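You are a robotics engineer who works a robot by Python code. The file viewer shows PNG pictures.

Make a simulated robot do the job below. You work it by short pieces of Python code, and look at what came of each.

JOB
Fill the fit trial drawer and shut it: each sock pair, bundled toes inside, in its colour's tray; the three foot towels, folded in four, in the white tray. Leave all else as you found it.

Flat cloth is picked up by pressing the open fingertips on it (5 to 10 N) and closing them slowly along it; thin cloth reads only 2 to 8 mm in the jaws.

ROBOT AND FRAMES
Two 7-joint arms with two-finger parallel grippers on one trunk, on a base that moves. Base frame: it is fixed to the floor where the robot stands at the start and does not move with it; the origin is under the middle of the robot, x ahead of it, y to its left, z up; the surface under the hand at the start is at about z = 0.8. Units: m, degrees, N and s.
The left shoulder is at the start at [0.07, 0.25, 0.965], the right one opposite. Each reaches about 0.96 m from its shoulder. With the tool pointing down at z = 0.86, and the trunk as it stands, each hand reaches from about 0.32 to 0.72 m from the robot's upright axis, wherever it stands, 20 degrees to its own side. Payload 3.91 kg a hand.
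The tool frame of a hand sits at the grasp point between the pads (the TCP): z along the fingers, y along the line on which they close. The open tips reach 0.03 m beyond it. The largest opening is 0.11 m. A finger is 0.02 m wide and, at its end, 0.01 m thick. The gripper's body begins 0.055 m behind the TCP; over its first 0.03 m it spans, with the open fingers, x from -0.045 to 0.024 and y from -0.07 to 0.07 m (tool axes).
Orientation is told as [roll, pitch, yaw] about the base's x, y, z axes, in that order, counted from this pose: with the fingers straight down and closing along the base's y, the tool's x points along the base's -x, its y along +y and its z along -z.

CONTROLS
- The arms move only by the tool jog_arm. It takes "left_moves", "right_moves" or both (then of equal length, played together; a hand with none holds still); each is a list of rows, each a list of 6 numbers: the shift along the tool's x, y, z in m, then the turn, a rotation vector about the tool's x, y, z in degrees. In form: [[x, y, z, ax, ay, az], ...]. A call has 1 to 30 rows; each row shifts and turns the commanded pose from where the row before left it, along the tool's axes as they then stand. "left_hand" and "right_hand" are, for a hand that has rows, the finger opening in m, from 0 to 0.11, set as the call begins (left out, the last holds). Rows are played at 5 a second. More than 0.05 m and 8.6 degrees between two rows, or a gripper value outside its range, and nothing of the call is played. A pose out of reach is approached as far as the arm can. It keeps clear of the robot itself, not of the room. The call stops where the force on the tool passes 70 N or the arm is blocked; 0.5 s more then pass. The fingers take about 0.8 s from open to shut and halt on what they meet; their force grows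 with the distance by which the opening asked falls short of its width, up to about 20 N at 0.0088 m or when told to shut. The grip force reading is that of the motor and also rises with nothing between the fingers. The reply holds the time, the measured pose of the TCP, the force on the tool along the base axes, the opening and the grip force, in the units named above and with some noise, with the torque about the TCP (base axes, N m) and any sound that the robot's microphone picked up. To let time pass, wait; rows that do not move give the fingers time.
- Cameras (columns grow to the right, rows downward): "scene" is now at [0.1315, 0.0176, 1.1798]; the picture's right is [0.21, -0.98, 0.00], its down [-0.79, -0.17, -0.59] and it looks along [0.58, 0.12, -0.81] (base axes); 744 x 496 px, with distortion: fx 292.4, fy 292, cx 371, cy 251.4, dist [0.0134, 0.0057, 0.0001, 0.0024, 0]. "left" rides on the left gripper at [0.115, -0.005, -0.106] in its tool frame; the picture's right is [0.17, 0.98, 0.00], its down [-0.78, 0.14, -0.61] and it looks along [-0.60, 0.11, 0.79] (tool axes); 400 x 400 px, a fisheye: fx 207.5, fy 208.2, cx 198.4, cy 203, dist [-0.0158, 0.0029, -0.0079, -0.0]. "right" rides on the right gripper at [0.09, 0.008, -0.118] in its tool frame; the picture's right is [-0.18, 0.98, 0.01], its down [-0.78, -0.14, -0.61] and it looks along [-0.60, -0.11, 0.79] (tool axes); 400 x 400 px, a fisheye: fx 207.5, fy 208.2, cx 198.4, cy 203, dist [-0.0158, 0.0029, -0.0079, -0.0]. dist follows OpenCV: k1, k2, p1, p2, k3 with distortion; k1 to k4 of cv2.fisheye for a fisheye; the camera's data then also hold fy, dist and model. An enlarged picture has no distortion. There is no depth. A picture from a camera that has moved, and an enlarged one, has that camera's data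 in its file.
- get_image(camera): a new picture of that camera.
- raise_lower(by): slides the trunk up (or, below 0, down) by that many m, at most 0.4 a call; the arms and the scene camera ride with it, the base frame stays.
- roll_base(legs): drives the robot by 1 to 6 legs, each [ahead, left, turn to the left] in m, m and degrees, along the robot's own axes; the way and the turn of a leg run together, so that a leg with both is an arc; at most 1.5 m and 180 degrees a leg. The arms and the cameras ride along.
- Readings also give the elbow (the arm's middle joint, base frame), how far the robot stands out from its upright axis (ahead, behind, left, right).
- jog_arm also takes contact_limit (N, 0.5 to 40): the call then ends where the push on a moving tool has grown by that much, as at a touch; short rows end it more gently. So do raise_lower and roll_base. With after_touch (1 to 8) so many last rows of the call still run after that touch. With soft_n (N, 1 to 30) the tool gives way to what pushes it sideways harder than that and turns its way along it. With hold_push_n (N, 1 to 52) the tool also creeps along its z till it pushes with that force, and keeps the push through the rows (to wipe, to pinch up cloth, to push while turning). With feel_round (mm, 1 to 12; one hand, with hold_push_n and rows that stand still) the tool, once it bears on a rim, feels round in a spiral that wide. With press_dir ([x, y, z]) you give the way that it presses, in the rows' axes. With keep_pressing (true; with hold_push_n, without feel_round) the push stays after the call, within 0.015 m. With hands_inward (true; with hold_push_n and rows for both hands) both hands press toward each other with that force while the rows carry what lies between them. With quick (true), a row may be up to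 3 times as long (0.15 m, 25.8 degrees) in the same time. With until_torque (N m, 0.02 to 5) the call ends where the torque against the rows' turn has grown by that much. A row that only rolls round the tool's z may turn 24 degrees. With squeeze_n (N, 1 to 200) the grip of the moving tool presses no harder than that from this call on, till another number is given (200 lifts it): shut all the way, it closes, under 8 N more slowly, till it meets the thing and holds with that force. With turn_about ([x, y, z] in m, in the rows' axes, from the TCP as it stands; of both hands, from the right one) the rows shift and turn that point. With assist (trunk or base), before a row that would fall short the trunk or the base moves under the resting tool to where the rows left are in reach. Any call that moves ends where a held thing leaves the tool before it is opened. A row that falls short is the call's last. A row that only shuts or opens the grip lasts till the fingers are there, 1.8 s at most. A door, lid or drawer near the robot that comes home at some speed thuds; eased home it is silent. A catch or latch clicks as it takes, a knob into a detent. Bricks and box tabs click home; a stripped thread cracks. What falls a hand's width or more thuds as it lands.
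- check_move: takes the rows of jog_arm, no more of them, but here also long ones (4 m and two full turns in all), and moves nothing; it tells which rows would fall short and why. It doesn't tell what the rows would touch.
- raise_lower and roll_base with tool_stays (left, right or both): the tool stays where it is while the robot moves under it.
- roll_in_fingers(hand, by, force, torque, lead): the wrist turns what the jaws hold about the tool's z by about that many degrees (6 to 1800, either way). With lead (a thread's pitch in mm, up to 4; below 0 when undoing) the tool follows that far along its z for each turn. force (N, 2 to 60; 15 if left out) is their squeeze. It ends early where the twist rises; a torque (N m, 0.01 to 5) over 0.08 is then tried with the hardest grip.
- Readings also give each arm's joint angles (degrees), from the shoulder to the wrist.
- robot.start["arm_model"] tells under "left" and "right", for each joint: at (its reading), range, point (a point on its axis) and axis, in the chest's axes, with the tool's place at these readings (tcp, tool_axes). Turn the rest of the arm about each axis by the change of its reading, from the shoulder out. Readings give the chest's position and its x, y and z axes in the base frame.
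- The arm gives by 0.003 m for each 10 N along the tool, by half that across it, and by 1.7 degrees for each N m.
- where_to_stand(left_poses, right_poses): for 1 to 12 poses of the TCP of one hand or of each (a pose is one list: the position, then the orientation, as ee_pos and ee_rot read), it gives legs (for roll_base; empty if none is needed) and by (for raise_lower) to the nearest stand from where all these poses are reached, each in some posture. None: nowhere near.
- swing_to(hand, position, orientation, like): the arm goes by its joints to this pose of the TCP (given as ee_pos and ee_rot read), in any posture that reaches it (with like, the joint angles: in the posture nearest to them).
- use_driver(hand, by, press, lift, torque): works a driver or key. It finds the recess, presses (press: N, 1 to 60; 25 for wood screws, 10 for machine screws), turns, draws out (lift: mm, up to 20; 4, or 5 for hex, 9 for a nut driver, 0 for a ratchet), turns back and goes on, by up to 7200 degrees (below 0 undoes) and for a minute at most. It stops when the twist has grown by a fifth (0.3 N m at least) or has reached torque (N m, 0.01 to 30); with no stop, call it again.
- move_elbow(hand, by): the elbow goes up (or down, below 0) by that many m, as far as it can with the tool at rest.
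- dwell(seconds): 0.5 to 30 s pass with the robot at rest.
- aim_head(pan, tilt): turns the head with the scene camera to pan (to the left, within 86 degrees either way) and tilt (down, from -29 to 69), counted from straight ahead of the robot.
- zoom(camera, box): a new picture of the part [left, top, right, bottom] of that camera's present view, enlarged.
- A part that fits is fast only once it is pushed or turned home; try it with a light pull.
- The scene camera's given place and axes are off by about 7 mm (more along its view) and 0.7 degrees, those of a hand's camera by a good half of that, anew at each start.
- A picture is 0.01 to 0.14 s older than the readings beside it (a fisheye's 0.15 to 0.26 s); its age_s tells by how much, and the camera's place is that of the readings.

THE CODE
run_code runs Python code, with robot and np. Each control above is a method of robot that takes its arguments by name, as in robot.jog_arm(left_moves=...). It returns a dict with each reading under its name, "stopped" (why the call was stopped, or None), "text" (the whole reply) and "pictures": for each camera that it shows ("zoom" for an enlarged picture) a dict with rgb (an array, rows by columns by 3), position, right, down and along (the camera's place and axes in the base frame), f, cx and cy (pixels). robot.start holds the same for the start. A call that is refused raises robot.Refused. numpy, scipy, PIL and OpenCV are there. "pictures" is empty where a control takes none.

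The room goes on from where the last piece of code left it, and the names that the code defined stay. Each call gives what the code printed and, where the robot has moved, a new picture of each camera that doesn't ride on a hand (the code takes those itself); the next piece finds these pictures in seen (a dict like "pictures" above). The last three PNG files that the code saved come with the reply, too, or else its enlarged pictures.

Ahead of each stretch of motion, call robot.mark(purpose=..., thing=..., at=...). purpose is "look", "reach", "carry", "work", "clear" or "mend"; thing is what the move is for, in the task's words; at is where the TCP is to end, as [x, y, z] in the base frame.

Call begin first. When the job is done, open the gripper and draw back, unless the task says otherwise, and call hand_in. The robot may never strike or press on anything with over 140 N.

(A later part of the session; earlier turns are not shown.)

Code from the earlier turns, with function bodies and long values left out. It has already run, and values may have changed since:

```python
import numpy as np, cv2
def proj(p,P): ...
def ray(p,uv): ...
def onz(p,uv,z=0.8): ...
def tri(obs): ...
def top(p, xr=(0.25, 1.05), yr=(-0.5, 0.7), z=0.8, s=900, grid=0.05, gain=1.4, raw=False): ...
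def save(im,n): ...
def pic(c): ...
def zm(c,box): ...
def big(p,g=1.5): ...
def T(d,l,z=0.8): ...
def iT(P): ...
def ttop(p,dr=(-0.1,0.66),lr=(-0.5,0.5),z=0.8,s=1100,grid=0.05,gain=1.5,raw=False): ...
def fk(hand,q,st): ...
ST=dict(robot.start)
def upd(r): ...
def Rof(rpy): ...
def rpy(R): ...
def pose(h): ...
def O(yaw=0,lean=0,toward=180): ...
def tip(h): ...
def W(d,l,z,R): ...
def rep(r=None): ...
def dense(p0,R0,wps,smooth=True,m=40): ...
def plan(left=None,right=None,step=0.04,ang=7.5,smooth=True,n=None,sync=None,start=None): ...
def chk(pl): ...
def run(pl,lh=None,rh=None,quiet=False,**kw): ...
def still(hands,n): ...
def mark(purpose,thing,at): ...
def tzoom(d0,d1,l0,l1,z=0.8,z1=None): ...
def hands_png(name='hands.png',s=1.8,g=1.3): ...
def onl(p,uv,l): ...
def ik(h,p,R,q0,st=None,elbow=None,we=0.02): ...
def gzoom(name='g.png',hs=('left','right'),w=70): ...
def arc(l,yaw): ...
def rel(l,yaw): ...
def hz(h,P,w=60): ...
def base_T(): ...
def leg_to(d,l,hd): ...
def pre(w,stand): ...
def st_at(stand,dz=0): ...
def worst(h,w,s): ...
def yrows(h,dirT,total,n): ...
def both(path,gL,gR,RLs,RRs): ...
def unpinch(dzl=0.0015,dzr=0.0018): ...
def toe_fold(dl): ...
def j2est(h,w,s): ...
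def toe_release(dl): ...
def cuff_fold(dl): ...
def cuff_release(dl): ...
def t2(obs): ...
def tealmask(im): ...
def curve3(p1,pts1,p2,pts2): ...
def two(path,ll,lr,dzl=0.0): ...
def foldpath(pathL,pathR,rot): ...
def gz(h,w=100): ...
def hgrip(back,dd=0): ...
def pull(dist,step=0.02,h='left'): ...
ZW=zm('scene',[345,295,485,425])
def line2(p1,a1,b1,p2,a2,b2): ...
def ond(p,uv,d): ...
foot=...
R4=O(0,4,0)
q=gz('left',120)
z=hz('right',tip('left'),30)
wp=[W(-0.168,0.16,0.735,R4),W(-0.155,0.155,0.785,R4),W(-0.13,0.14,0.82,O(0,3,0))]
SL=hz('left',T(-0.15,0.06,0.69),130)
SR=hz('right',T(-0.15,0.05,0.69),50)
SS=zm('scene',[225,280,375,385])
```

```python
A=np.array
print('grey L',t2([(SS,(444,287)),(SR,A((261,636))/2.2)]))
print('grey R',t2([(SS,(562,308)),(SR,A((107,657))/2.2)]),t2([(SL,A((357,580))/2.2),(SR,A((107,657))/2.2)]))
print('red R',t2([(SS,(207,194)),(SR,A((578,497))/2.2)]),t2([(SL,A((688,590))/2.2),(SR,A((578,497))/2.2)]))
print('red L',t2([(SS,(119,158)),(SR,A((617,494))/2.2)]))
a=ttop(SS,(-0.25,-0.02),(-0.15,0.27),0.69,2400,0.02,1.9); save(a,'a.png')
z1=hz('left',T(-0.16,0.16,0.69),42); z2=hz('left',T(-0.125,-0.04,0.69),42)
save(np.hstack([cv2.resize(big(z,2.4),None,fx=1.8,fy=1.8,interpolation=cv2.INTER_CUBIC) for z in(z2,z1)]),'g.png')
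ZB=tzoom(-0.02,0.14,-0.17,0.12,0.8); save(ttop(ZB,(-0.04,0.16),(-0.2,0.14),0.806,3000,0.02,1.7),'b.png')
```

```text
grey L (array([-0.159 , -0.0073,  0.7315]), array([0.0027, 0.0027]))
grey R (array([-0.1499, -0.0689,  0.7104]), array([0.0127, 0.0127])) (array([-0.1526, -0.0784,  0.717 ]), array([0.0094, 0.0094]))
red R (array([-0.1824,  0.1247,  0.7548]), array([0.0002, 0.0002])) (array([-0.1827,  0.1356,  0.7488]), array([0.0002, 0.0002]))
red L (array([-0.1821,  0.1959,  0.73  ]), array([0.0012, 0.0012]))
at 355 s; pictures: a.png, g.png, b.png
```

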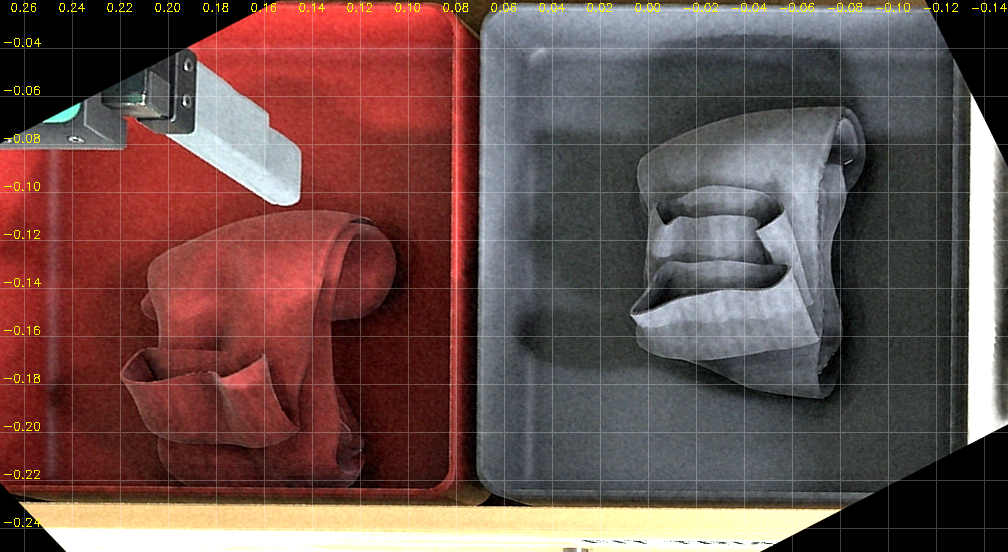

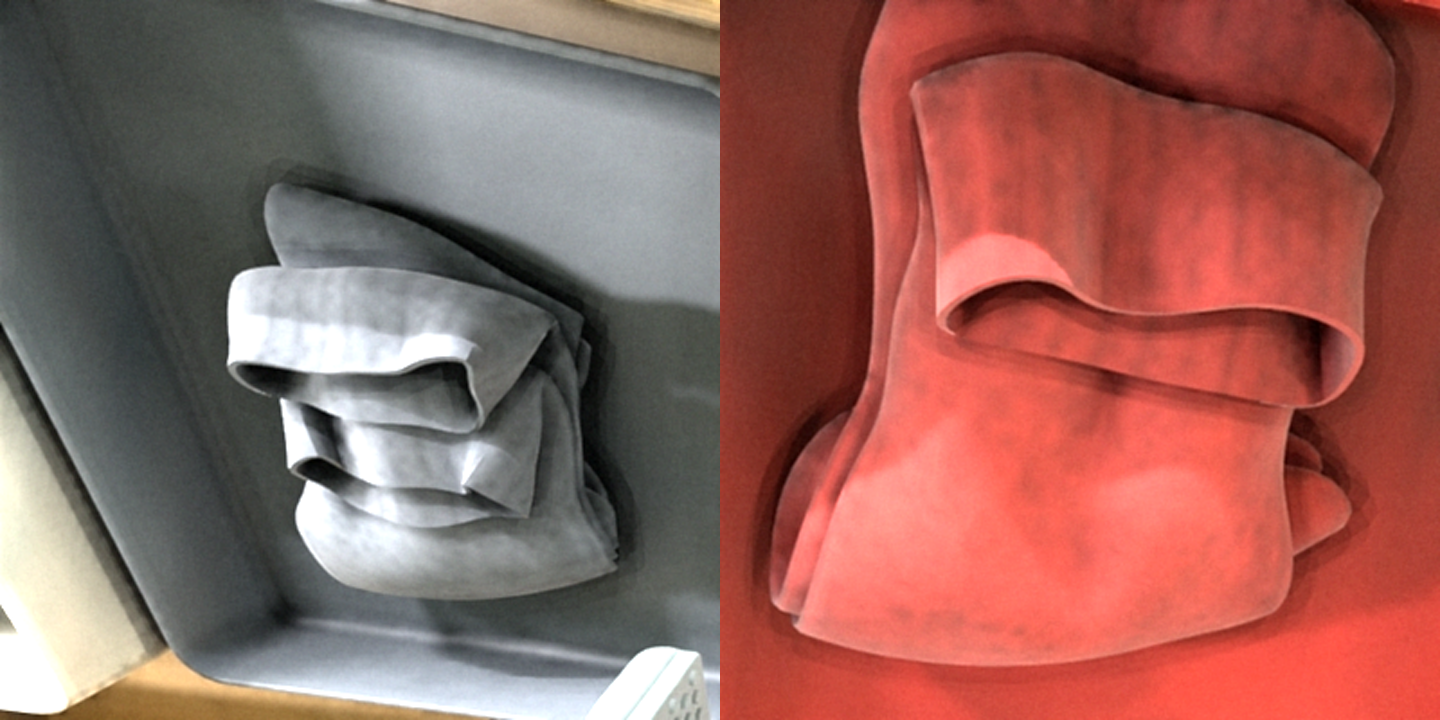

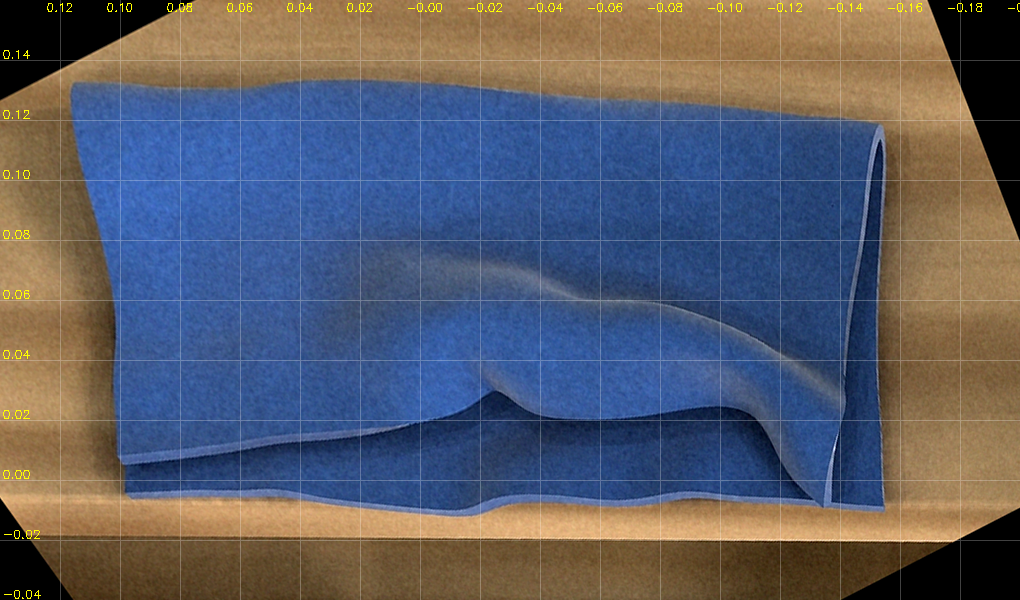

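```python
R5=O(0,5,0)
wp=[W(-0.185,0.16,0.79,R5),W(-0.204,0.165,0.752,R5),W(-0.192,0.165,0.727,R5)]
wp2=[W(-0.175,0.165,0.708,R5),W(-0.168,0.165,0.688,R5)]
if chk(plan(left=wp+wp2,step=0.025)):
    mark('work','red sock pair: lay the cuff flat on the bundle',wp2[-1][0])
    r=run(plan(left=wp,step=0.025),lh=0.028,quiet=True)
    r=run(plan(left=wp2,step=0.007),contact_limit=3)
    SR=hz('right',T(-0.17,0.16,0.70),28); save(cv2.resize(big(SR,1.9),None,fx=1.8,fy=1.8,interpolation=cv2.INTER_CUBIC),'g.png')
    t=iT(tip('left'))
    mark('clear','red sock pair',W(-0.13,0.15,0.81,O(0,3,0))[0])
    r=run(plan(left=[W(t[0]+0.004,0.165,0.74,R5),W(-0.13,0.15,0.81,O(0,3,0))],step=0.035))
    SR=hz('right',T(-0.17,0.16,0.70),28); save(cv2.resize(big(SR,1.9),None,fx=1.8,fy=1.8,interpolation=cv2.INTER_CUBIC),'a.png')
    SS=zm('scene',[225,280,375,385]); save(big(SS,1.9),'b.png')
```

```text
check 9 rows: every row is in reach
STOPPED: stopped in row 8 (left hand): the force on the tool changed by as much as was asked; the commanded pose now lies on the row's line, as far along as the tool got
left tip [-0.1691  0.1651  0.6905] rpyT [-0.   5.3  0. ] gap 0.0275 gf 0.2 F [-1.1, 0.1, 2.6] elb [-0.4399  0.3235  1.078 ] q [27.9, 64.0, -68.4, 107.5, 56.2, -69.5, 30.5]
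right tip [-0.081  -0.2988  0.8603] rpyT [14.7 -0.1 -0.1] gap 0.0299 gf 0.0 F [0.0, 0.0, 0.3] elb [ 0.0174 -0.7106  1.1149] q [65.0, 44.4, -98.4, 135.3, 53.7, -71.3, 109.8]
t 359.5 base [-0.4446 -0.3001] 14.9 chest z 1.2443
  > left joints allow a turn about the tool's z of: [210.0, -220.0]
  > stopped in row 8 (left hand): the force on the tool changed by as much as was asked; the commanded pose now lies on the row's line, as far along as the tool got
left tip [-0.1299  0.1498  0.8097] rpyT [0.3 2.8 0.1] gap 0.0275 gf 0.0 F [0.2, 0.0, -0.2] elb [-0.4308  0.3367  1.1102] q [35.8, 66.9, -62.1, 118.6, 63.1, -81.7, 34.1]
right tip [-0.0811 -0.2986  0.8604] rpyT [14.7 -0.1 -0.1] gap 0.0299 gf 0.1 F [0.2, 0.1, 0.3] elb [ 0.0174 -0.7106  1.1149] q [65.0, 44.4, -98.4, 135.4, 53.6, -71.3, 109.8]
t 361.0 base [-0.4446 -0.3001] 14.9 chest z 1.2443
  > left joints allow a turn about the tool's z of: [210.0, -140.0]
at 361 s; pictures: scene, g.png, a.png, b.png
```

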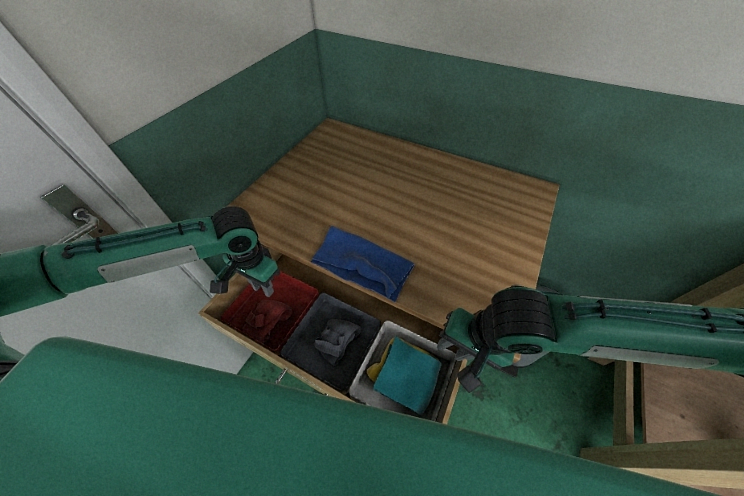

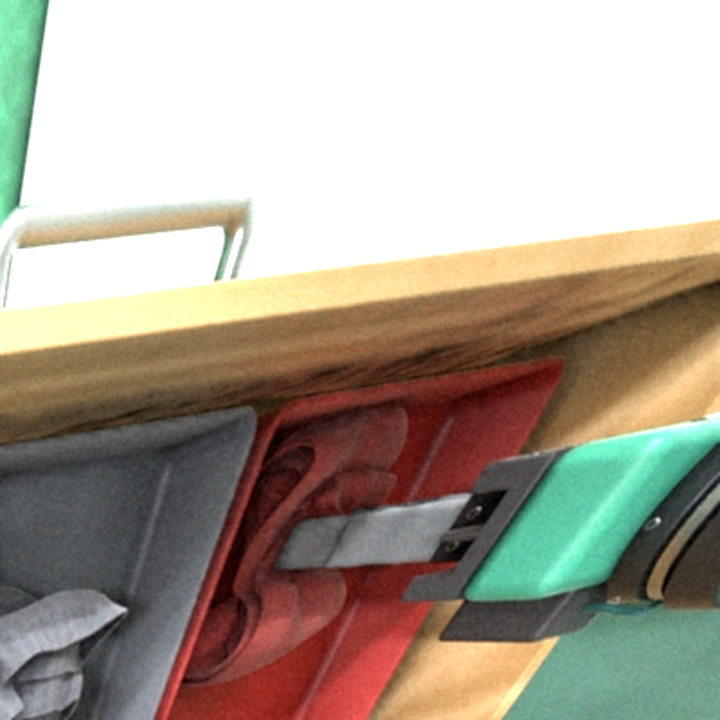

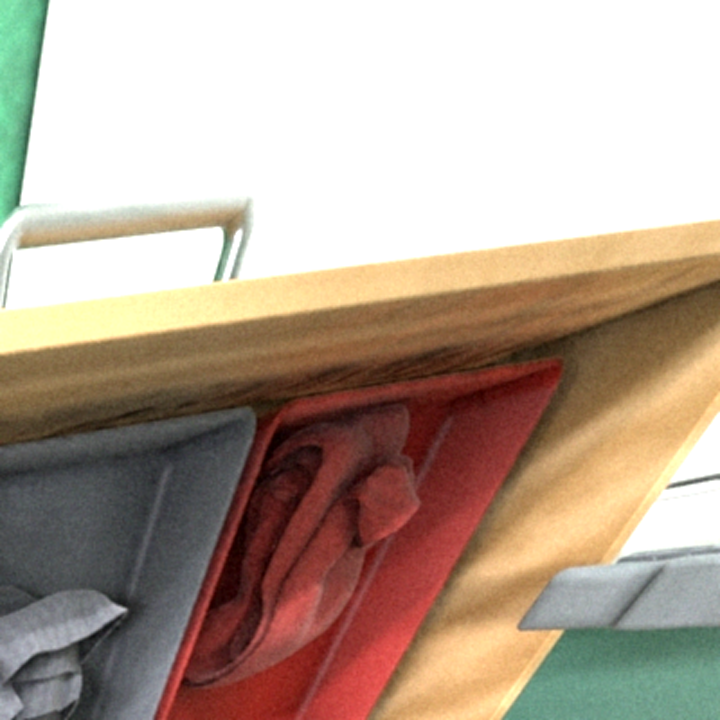

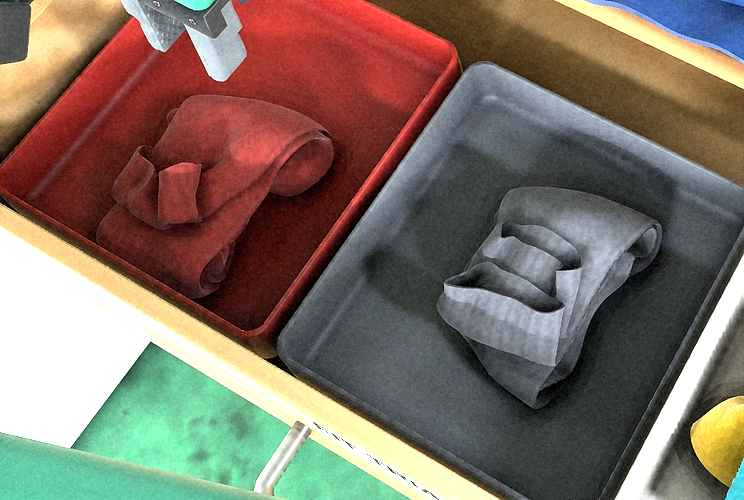

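```python
wp=[W(-0.01,-0.19,0.885,O(0,8,270)),W(0.072,-0.022,0.862,O(0))]
pl=plan(right=wp,step=0.04)
if chk(plan(right=wp+[W(0.072,-0.022,0.81,O(0))],step=0.04)):
    mark('reach','blue foot towel',W(0.072,-0.022,0.809,O(0))[0])
    r=run(pl,rh=0.075)
    BR=pic('right')
    BZ=hz('right',T(0.06,-0.025,0.81),150)
    save(ttop(BZ,(-0.04,0.16),(-0.2,0.14),0.809,3000,0.02,1.5),'b.png')
    q,im=foot('right',(0.072,-0.022),0,0.075,[(0.809,(0,255,0)),(0.862,(255,255,0))],w=150,s=2.4,g=1.5); save(im,'g.png')
```

```text
check 11 rows: every row is in reach
left tip [-0.1299  0.1505  0.8094] rpyT [0.3 2.8 0.1] gap 0.0275 gf 0.0 F [0.0, -0.1, -0.1] elb [-0.4308  0.3367  1.1102] q [35.8, 67.0, -62.1, 118.7, 63.0, -81.7, 34.2]
right tip [ 0.0719 -0.0237  0.8621] rpyT [ 0.   0.  -0.1] gap 0.0751 gf 0.1 F [-0.1, 0.2, 0.1] elb [ 0.0505 -0.3934  1.1348] q [74.2, -1.7, -92.9, 72.0, 75.5, -82.8, 90.1]
t 364.4 base [-0.4446 -0.3001] 14.9 chest z 1.2443
  > right joints allow a turn about the tool's z of: [100.0, -260.0]
at 364 s; pictures: scene, b.png, g.png
```

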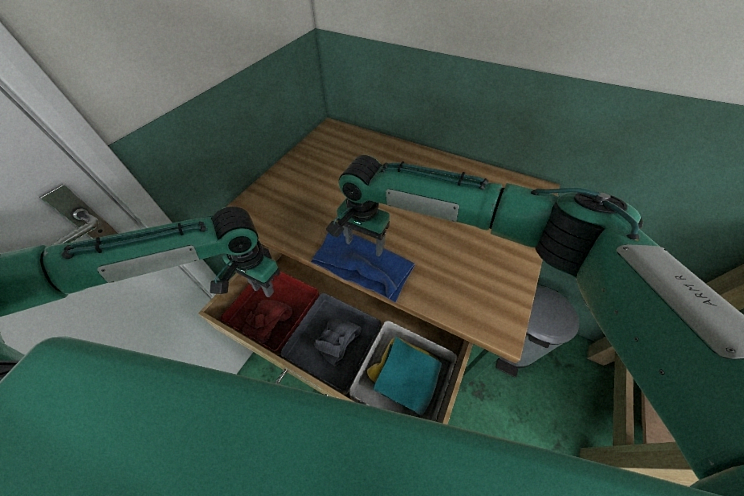

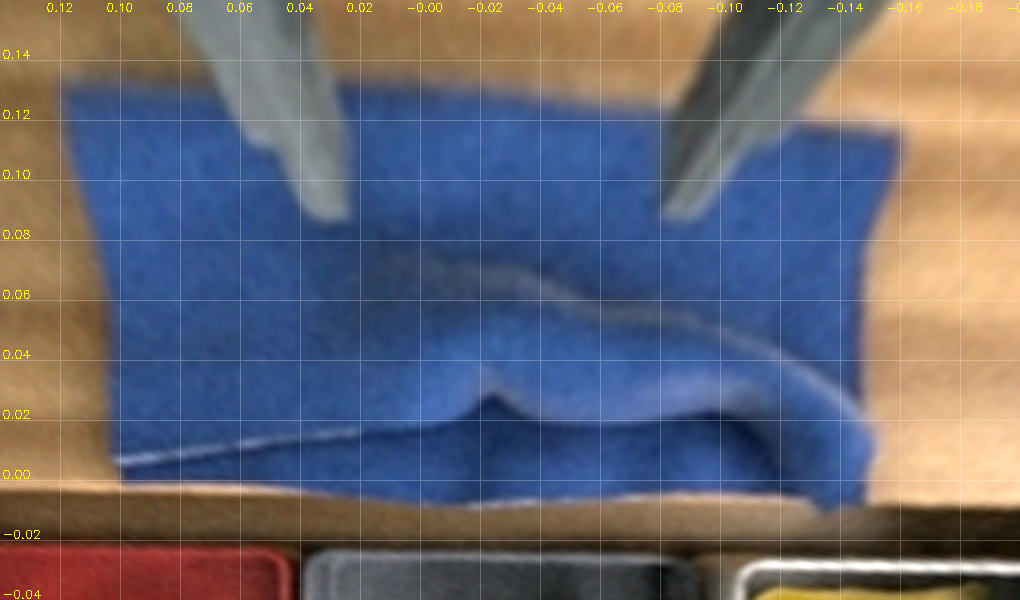

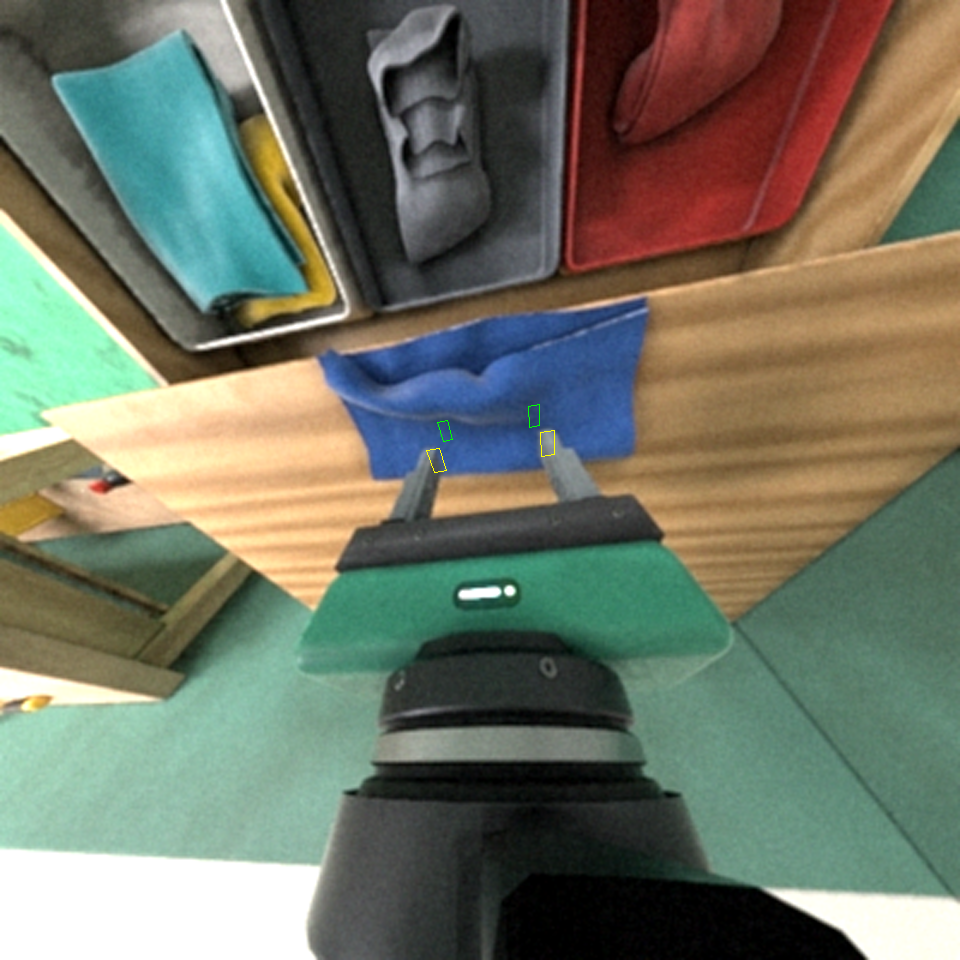

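```python
wp=[W(0.081,-0.02,0.828,O(0)),W(0.078,-0.02,0.815,O(0)),W(0.072,-0.02,0.811,O(0))]
r=run(plan(right=wp,step=0.016),quiet=True)
r=run(still(['right'],5),hold_push_n=8)
gzoom('g0.png',('right',),110)
r=run(still(['right'],5),rh=0,hold_push_n=8,squeeze_n=7.8)
gzoom('g.png',('right',),110)
ZB=tzoom(-0.02,0.14,-0.17,0.12,0.8); save(big(ZB,1.6),'b.png')
```

```text
left tip [-0.13    0.1504  0.8094] rpyT [0.3 2.8 0.1] gap 0.0275 gf 0.1 F [-0.2, -0.3, -0.2] elb [-0.4308  0.3367  1.1102] q [35.8, 66.9, -62.1, 118.6, 63.0, -81.7, 34.2]
right tip [ 0.0727 -0.0195  0.8088] rpyT [0.1 0.  0. ] gap 0.0751 gf 0.0 F [-0.7, 0.2, 7.3] elb [ 0.0372 -0.3834  1.1091] q [70.4, -3.6, -95.5, 66.6, 73.2, -78.5, 87.9]
t 367.0 base [-0.4446 -0.3001] 14.9 chest z 1.2443
  > right joints allow a turn about the tool's z of: [90.0, -260.0]
left tip [-0.1301  0.1505  0.8095] rpyT [0.3 2.8 0.1] gap 0.0275 gf 0.0 F [0.2, 0.0, 0.2] elb [-0.4308  0.3367  1.1102] q [35.8, 66.9, -62.1, 118.6, 63.0, -81.7, 34.1]
right tip [ 0.0724 -0.0189  0.809 ] rpyT [0.2 0.2 0.2] gap 0.0197 gf 6.4 F [-0.1, 0.1, 8.2] elb [ 0.0369 -0.3834  1.108 ] q [70.2, -3.6, -95.1, 66.5, 73.2, -78.6, 87.5]
t 371.8 base [-0.4446 -0.3001] 14.9 chest z 1.2442
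  > right joints allow a turn about the tool's z of: [90.0, -260.0]
at 372 s; pictures: scene, g0.png, g.png, b.png
```

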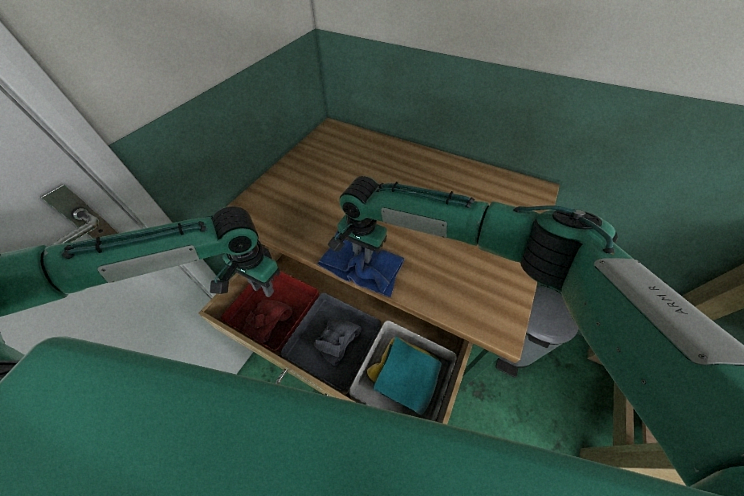

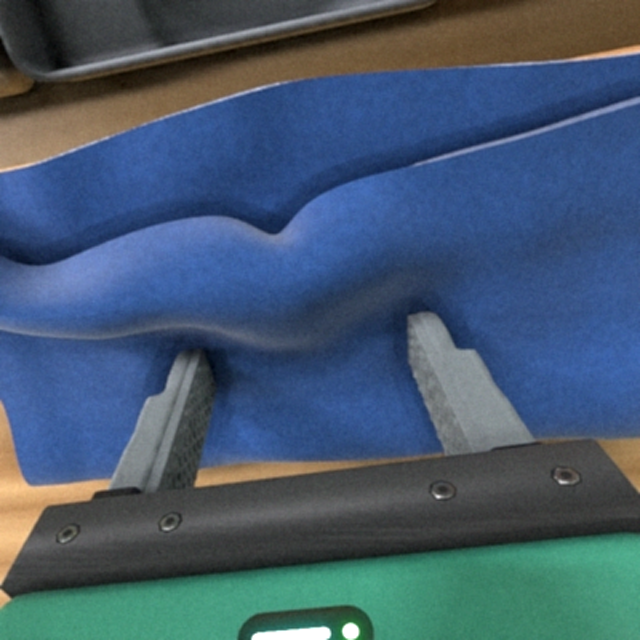

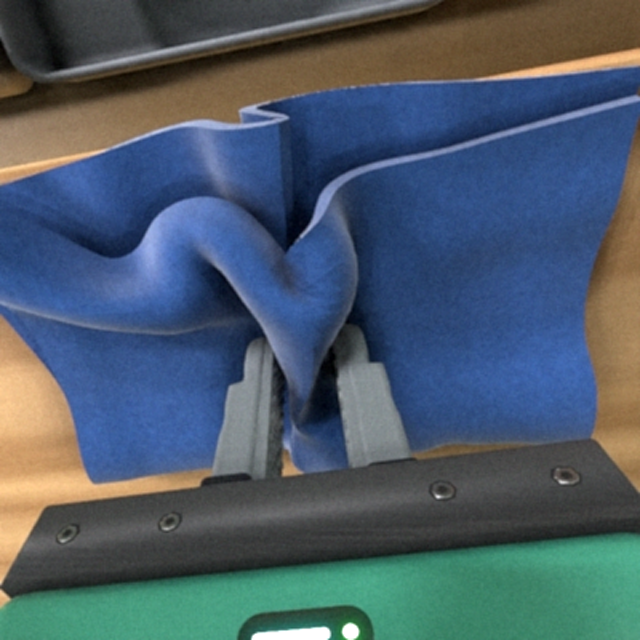

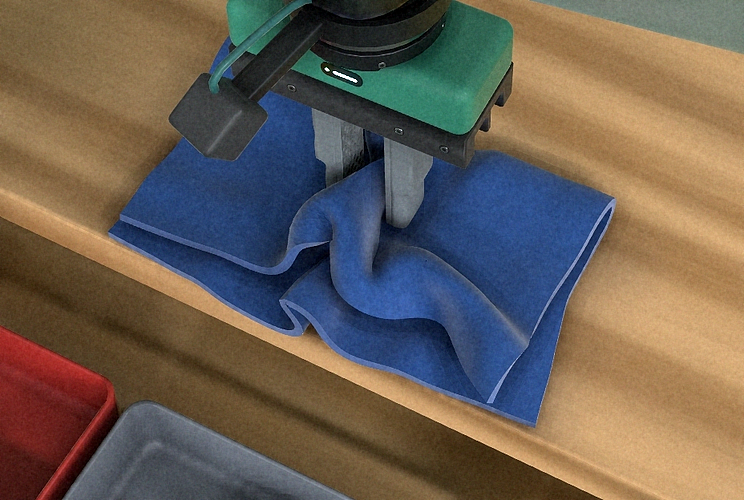

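```python
r=run(still(['right'],3),rh=0,hold_push_n=7,squeeze_n=18,quiet=True); print(ST['right_finger_gap'])
wp=[W(0.076,-0.022,0.86,O(0)),W(0.095,-0.035,0.915,O(0,3,270)),W(0.11,-0.055,0.935,O(0,8,270))]
mark('work','blue foot towel: fold in four',wp[-1][0])
r=run(plan(right=wp,step=0.03))
gzoom('g.png',('right',),110)
ZB=tzoom(0.0,0.19,-0.16,0.06,0.8,0.97); save(big(ZB,1.6),'b.png')
z=hz('left',tip('right')-np.array([0,0,0.05]),60); save(cv2.resize(big(z,1.7),None,fx=1.8,fy=1.8,interpolation=cv2.INTER_CUBIC),'a.png')
```

```text
0.0154
left tip [-0.13    0.1509  0.8092] rpyT [0.2 2.8 0.1] gap 0.0275 gf 0.0 F [0.0, 0.1, 0.2] elb [-0.4317  0.3363  1.1101] q [35.8, 67.0, -62.1, 118.7, 63.1, -81.7, 34.1]
right tip [ 0.1089 -0.0549  0.9331] rpyT [ 7.5 -0.1 -0.3] gap 0.0122 gf 16.0 F [-0.4, 0.1, -0.7] elb [ 0.0732 -0.4565  1.1601] q [77.7, 7.8, -86.7, 81.2, 77.6, -82.0, 88.4]
t 374.4 base [-0.4446 -0.3001] 14.9 chest z 1.2436
  > right joints allow a turn about the tool's z of: [110.0, -260.0]
at 376 s; pictures: scene, g.png, b.png, a.png
```

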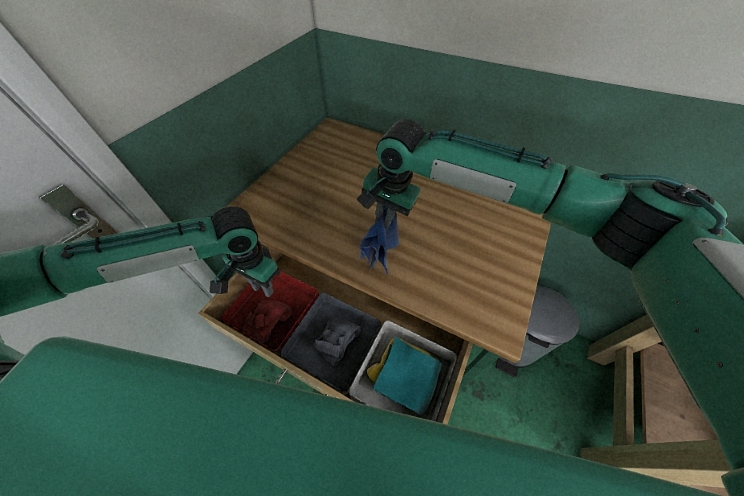

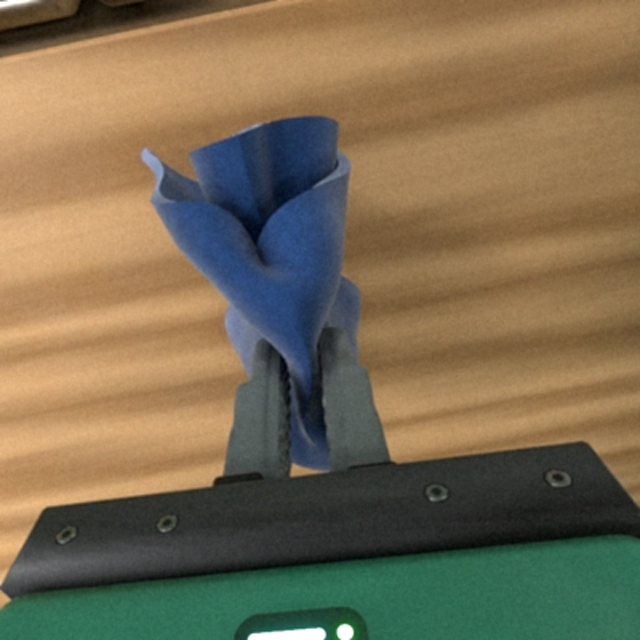

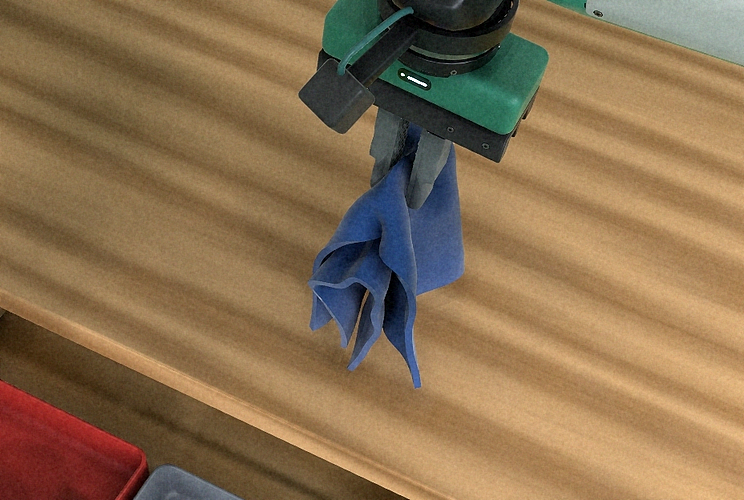

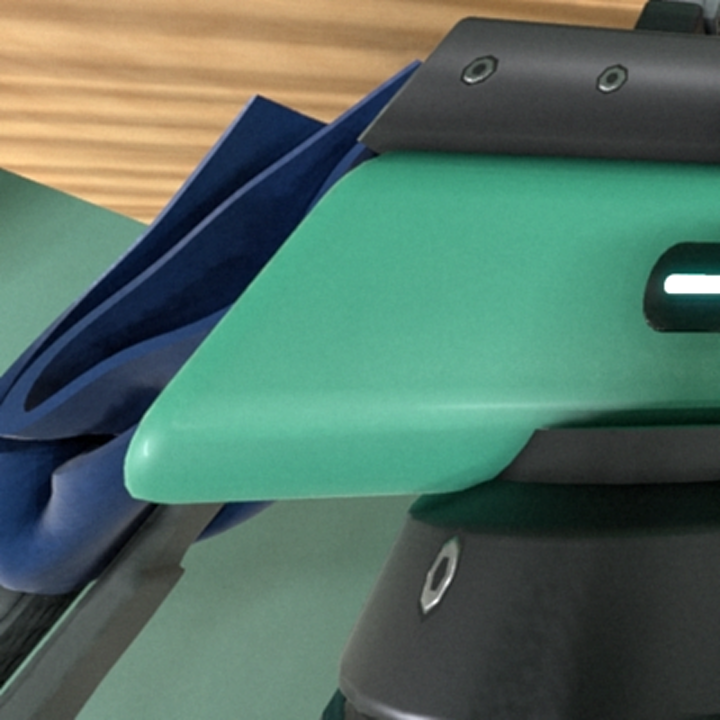

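```python
wp=[W(0.118,-0.095,0.895,O(0,26,270)),W(0.12,-0.16,0.85,O(0,42,270)),W(0.12,-0.23,0.833,O(0,48,270)),W(0.12,-0.35,0.831,O(0,48,270))]
pl=plan(right=wp,step=0.024,ang=6)
if chk(pl):
    mark('work','blue foot towel: lay the fold flat',wp[-1][0])
    r=run(pl)
    gzoom('g.png',('right',),110)
    ZB=tzoom(0.02,0.2,-0.40,-0.21,0.8,0.86); save(big(ZB,1.7),'b.png')
```

```text
check 16 rows: every row is in reach
left tip [-0.1297  0.1501  0.8096] rpyT [0.3 2.8 0.1] gap 0.0275 gf 0.0 F [0.1, 0.0, 0.0] elb [-0.4309  0.3366  1.109 ] q [35.8, 67.0, -62.1, 118.6, 63.2, -81.7, 34.0]
right tip [ 0.1217 -0.35    0.8287] rpyT [48.2 -0.1  0.2] gap 0.0116 gf 15.2 F [-0.4, 0.2, 0.0] elb [-0.075  -0.8085  1.0923] q [44.2, 59.9, -72.7, 103.7, 102.8, -36.3, 34.0]
t 380.0 base [-0.4446 -0.3001] 14.9 chest z 1.2433
  > right joints allow a turn about the tool's z of: [180.0, -200.0]
at 380 s; pictures: scene, g.png, b.png
```

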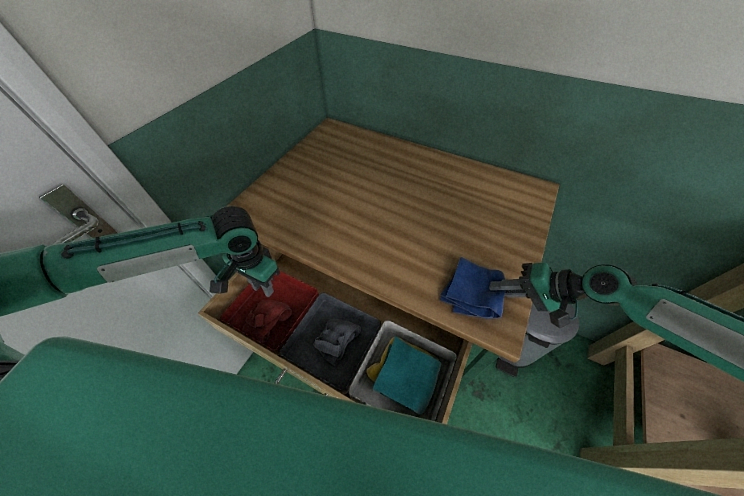

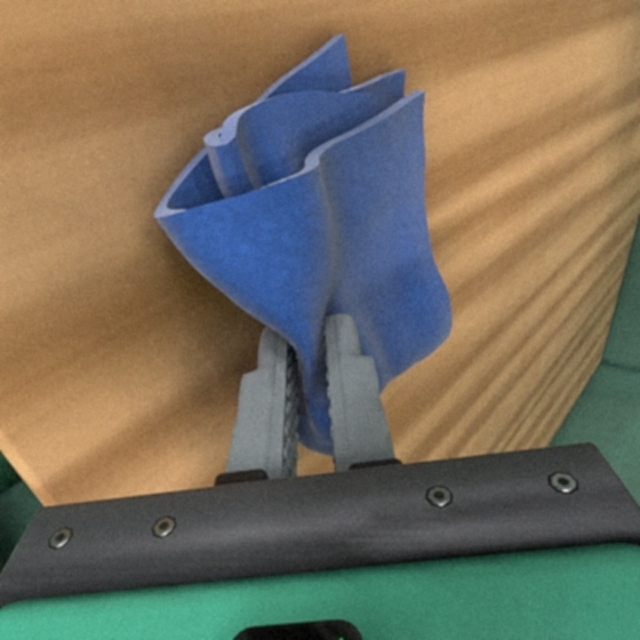

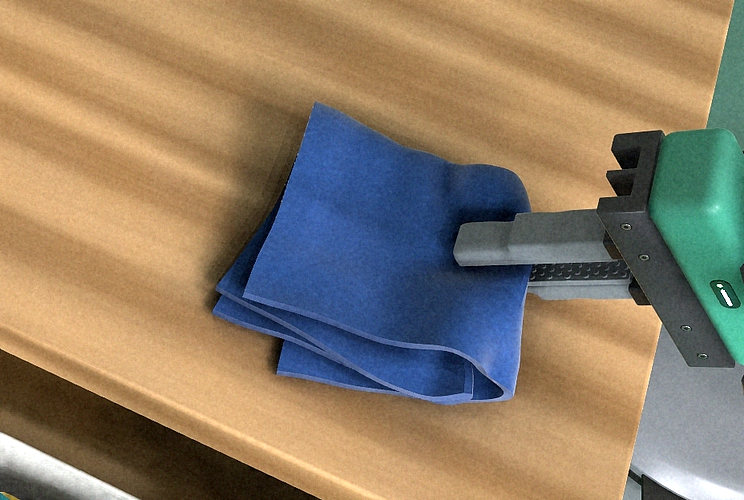

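```python
a=ttop(ZB,(0.0,0.22),(-0.42,-0.2),0.815,3000,0.02,1.8)
q=gz('right',110); b=ttop(q,(0.0,0.22),(-0.42,-0.2),0.815,3000,0.02,1.5)
save(np.hstack([a,b]),'a.png')
z=hz('left',T(0.11,-0.31,0.82),22); save(cv2.resize(big(z,1.8),None,fx=2,fy=2,interpolation=cv2.INTER_CUBIC),'g.png')
ZW=zm('scene',[340,310,475,425]); save(ttop(ZW,(-0.25,-0.01),(-0.36,-0.11),0.695,3000,0.02,1.4),'b.png')
```

```text
Traceback (most recent call last):
  File "code126", line 4, in <module>
    z=hz('left',T(0.11,-0.31,0.82),22); save(cv2.resize(big(z,1.8),None,fx=2,fy=2,interpolation=cv2.INTER_CUBIC),'g.png')
  File "code16", line 4, in hz
    return zm(h,[max(c[0]-w,0),max(c[1]-w,0),min(c[0]+w,399),min(c[1]+w,399)])
  File "code2", line 69, in zm
    return robot.zoom(camera=c,box=[int(b) for b in box])['pictures']['zoom']
           ~~~~~~~~~~^^^^^^^^^^^^^^^^^^^^^^^^^^^^^^^^^^^^
Refused: -2 is not a number from 0 to 400
at 380 s; pictures: a.png
```

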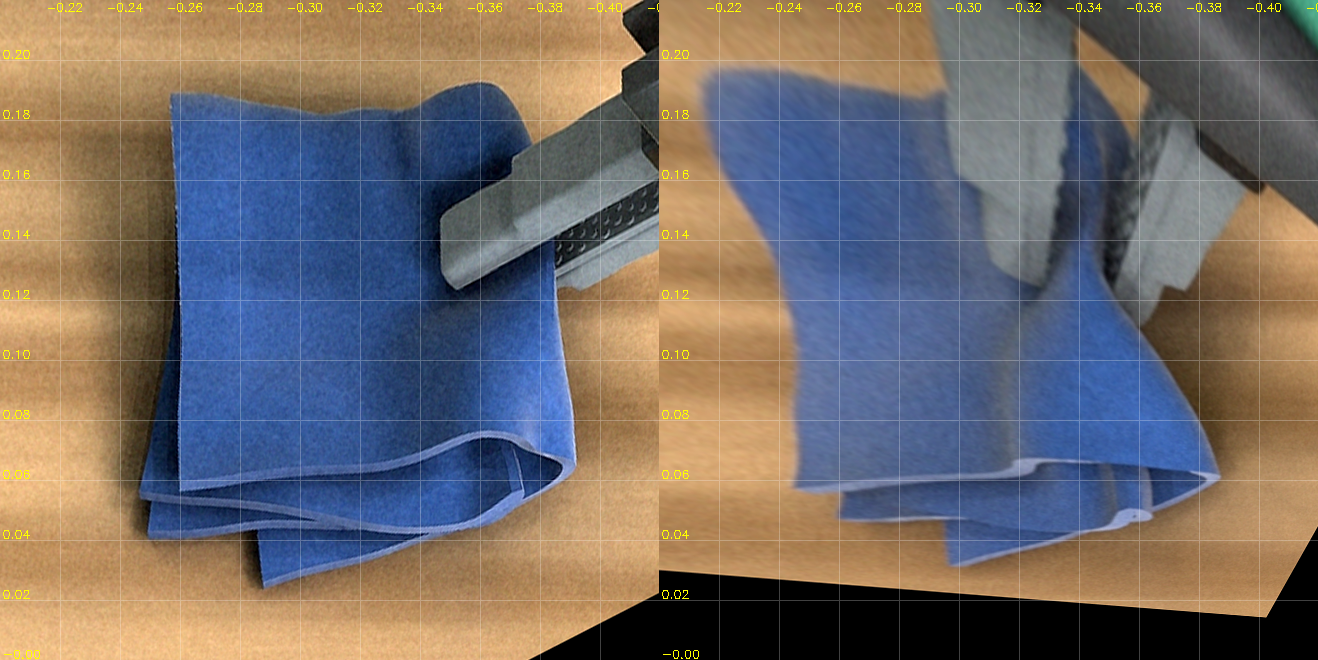

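```python
D0=-0.113
wp=[W(0.118,-0.335,0.885,O(0,47,270)),W(0.075,-0.295,0.945,O(0,45,270)),W(-0.05,-0.19,0.94,O(0,43,270)),W(D0,-0.118,0.885,O(0,42,270)),W(D0,-0.098,0.835,O(0,42,270))]
pl=plan(right=wp,step=0.033)
if chk(pl):
    mark('carry','blue foot towel to the white tray',W(D0,-0.272,0.728,O(0,22,270))[0])
    r=run(pl)
    z=tzoom(-0.25,0.0,-0.25,0.05,0.66,0.88); save(big(z,1.6),'a.png')
    gzoom('g.png',('right',),100)
    z=hz('left',T(-0.125,-0.10,0.78),55); save(cv2.resize(big(z,1.8),None,fx=2,fy=2,interpolation=cv2.INTER_CUBIC),'b.png')
```

```text
check 16 rows: every row is in reach
left tip [-0.1302  0.1507  0.8096] rpyT [0.3 2.8 0.1] gap 0.0275 gf 0.0 F [-0.2, -0.1, 0.1] elb [-0.4307  0.3365  1.1099] q [35.8, 66.9, -62.1, 118.5, 63.1, -81.6, 34.0]
right tip [-0.1124 -0.0975  0.8355] rpyT [42.3  0.1 -0.3] gap 0.0116 gf 14.5 F [-0.4, 0.0, -0.5] elb [-0.0281 -0.6069  0.9751] q [43.0, 25.5, -85.9, 120.3, 31.8, -55.4, 109.6]
t 384.3 base [-0.4446 -0.3001] 14.9 chest z 1.2442
  > right joints allow a turn about the tool's z of: [120.0, -360.0]
at 385 s; pictures: scene, a.png, g.png, b.png
```

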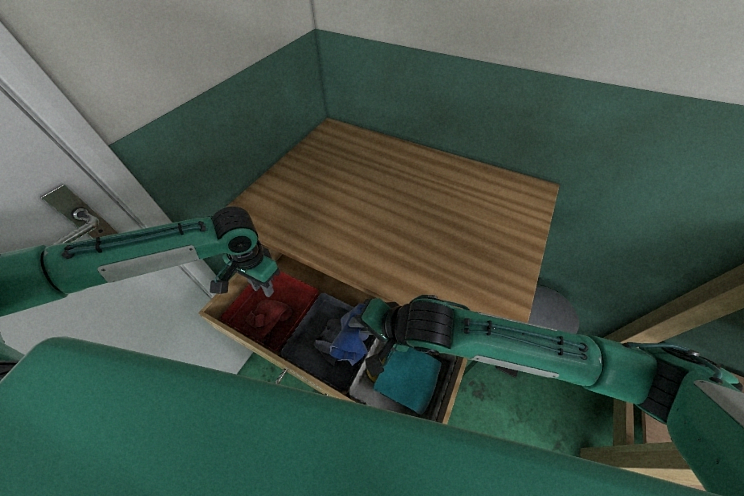

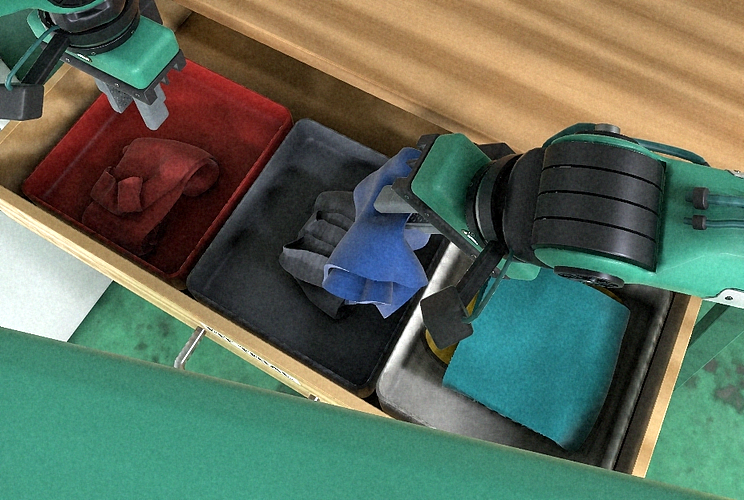

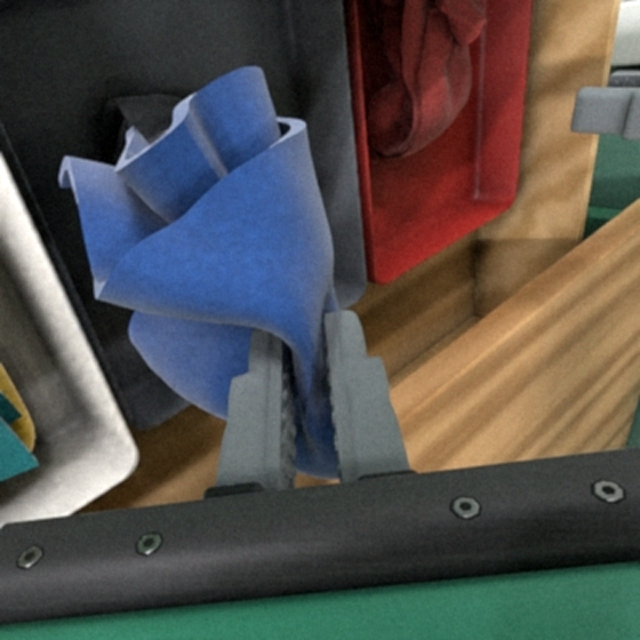

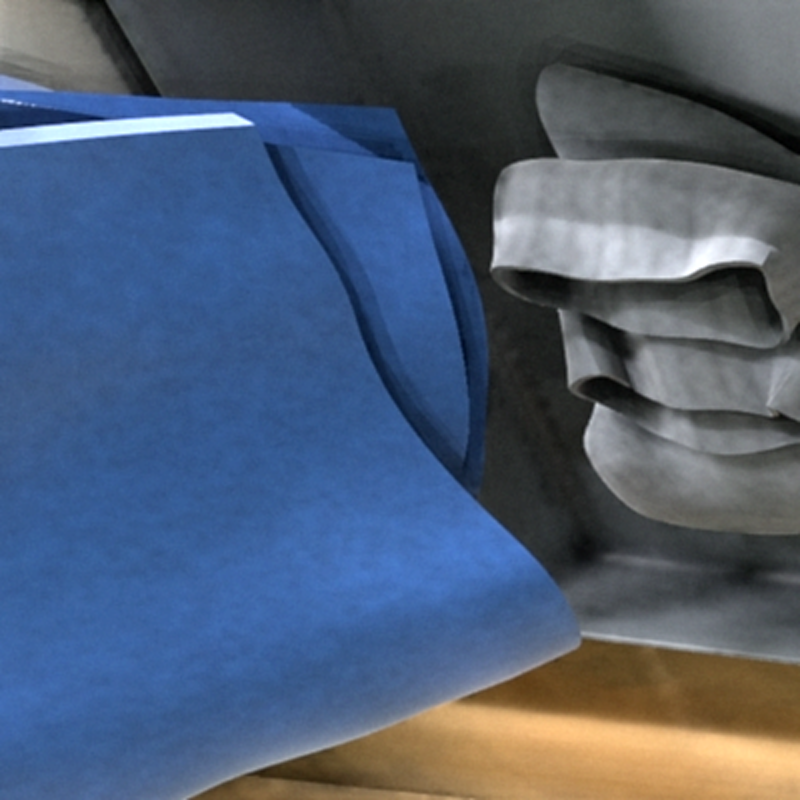

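```python
q=gz('right',100); zs=zm('scene',[305,290,395,385])
save(cv2.resize(big(q,1.4),None,fx=2.2,fy=2.2,interpolation=cv2.INTER_CUBIC),'g.png'); save(cv2.resize(big(zs,1.8),None,fx=1.5,fy=1.5,interpolation=cv2.INTER_CUBIC),'a.png')
print(zs['rgb'].shape)
```

```text
(500, 744, 3)
at 385 s; pictures: g.png, a.png
```

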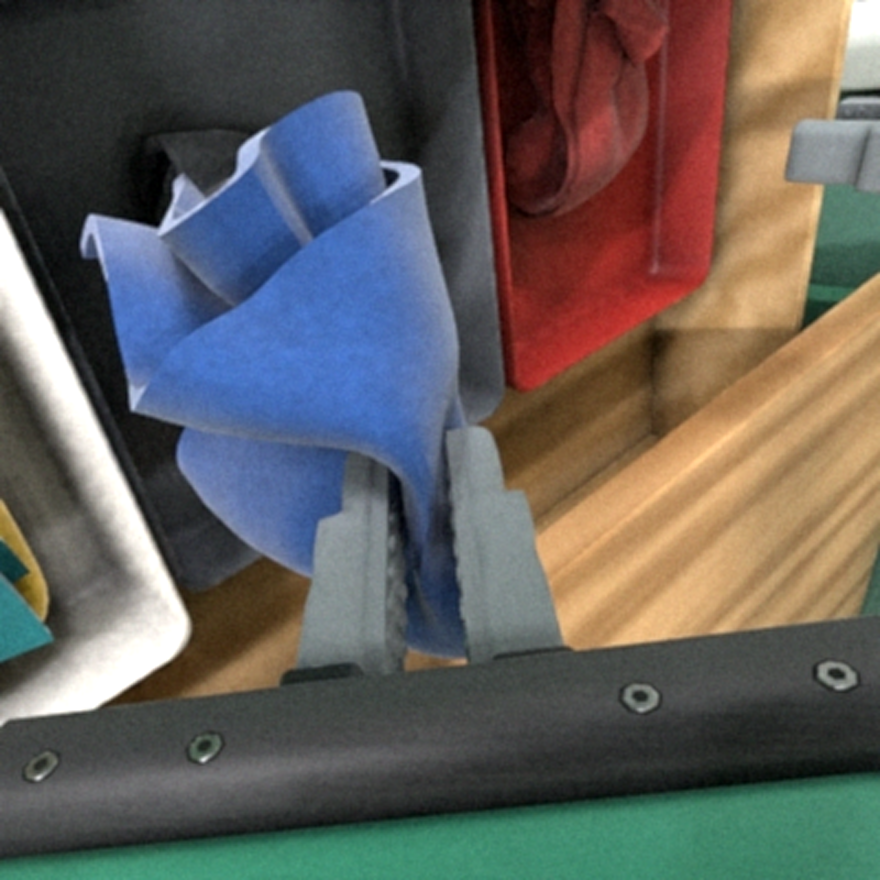

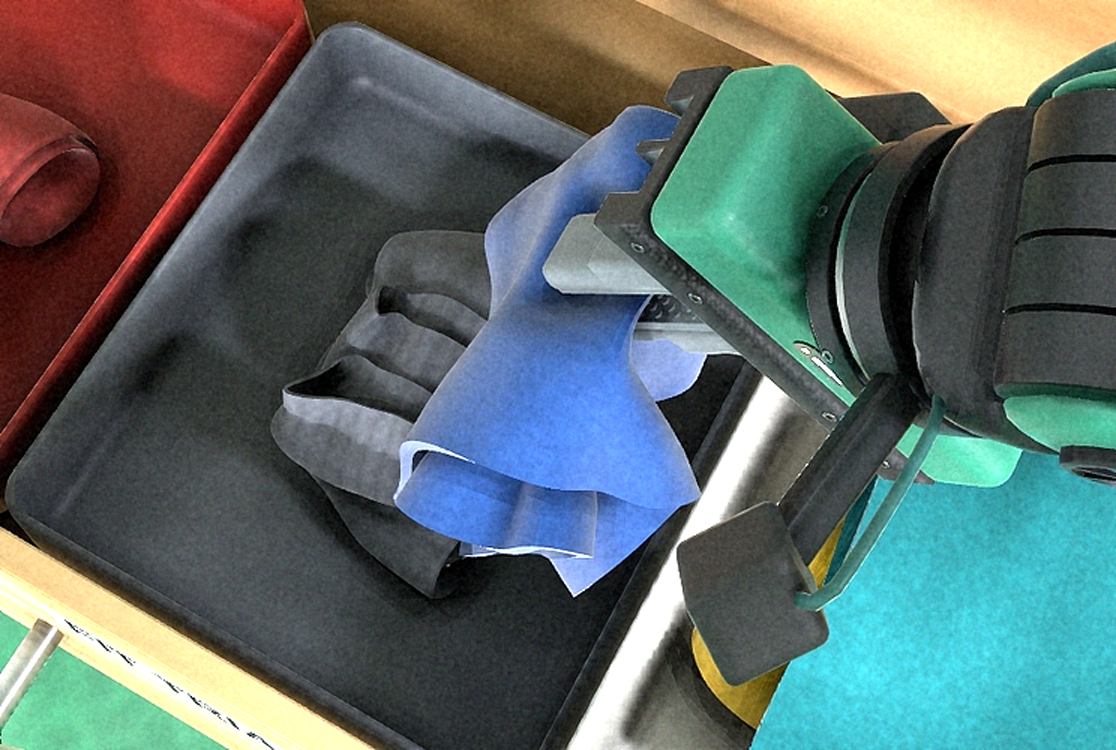

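```python
for nm,a,b in(('fold corner',(133,410),(698,497)),('bottom bend',(88,215),(575,596)),('top bend',(420,167),(408,442)),('inner',(160,234),(593,556))):
    print(nm,t2([(q,A(a)/2.2),(zs,A(b)/1.5)]))
print('bulge',iT(onz(q,[A((178,455))/2.2],0.75)),iT(onz(zs,[A((703,365))/1.5],0.75)))
print('rim',iT(onz(q,[A((0,210))/2.2,A((185,610))/2.2],0.735)),iT(onz(zs,[A((762,378))/1.5,A((570,748))/1.5],0.735)))
```

```text
fold corner (array([-0.1575, -0.1554,  0.8355]), array([0.0005, 0.0005]))
bottom bend (array([-0.178 , -0.1258,  0.7637]), array([0.0015, 0.0015]))
top bend (array([-0.1763, -0.0767,  0.8261]), array([0.0014, 0.0014]))
inner (array([-0.1803, -0.1365,  0.8265]), array([0.0009, 0.0009]))
bulge [-0.1062 -0.1231  0.75  ] [-0.0974 -0.1254  0.75  ]
rim [[-0.1796 -0.1359  0.735 ]
 [-0.0442 -0.1381  0.735 ]] [[-0.0878 -0.1415  0.735 ]
 [-0.2112 -0.141   0.735 ]]
at 385 s; pictures: none, as the robot has not moved
```

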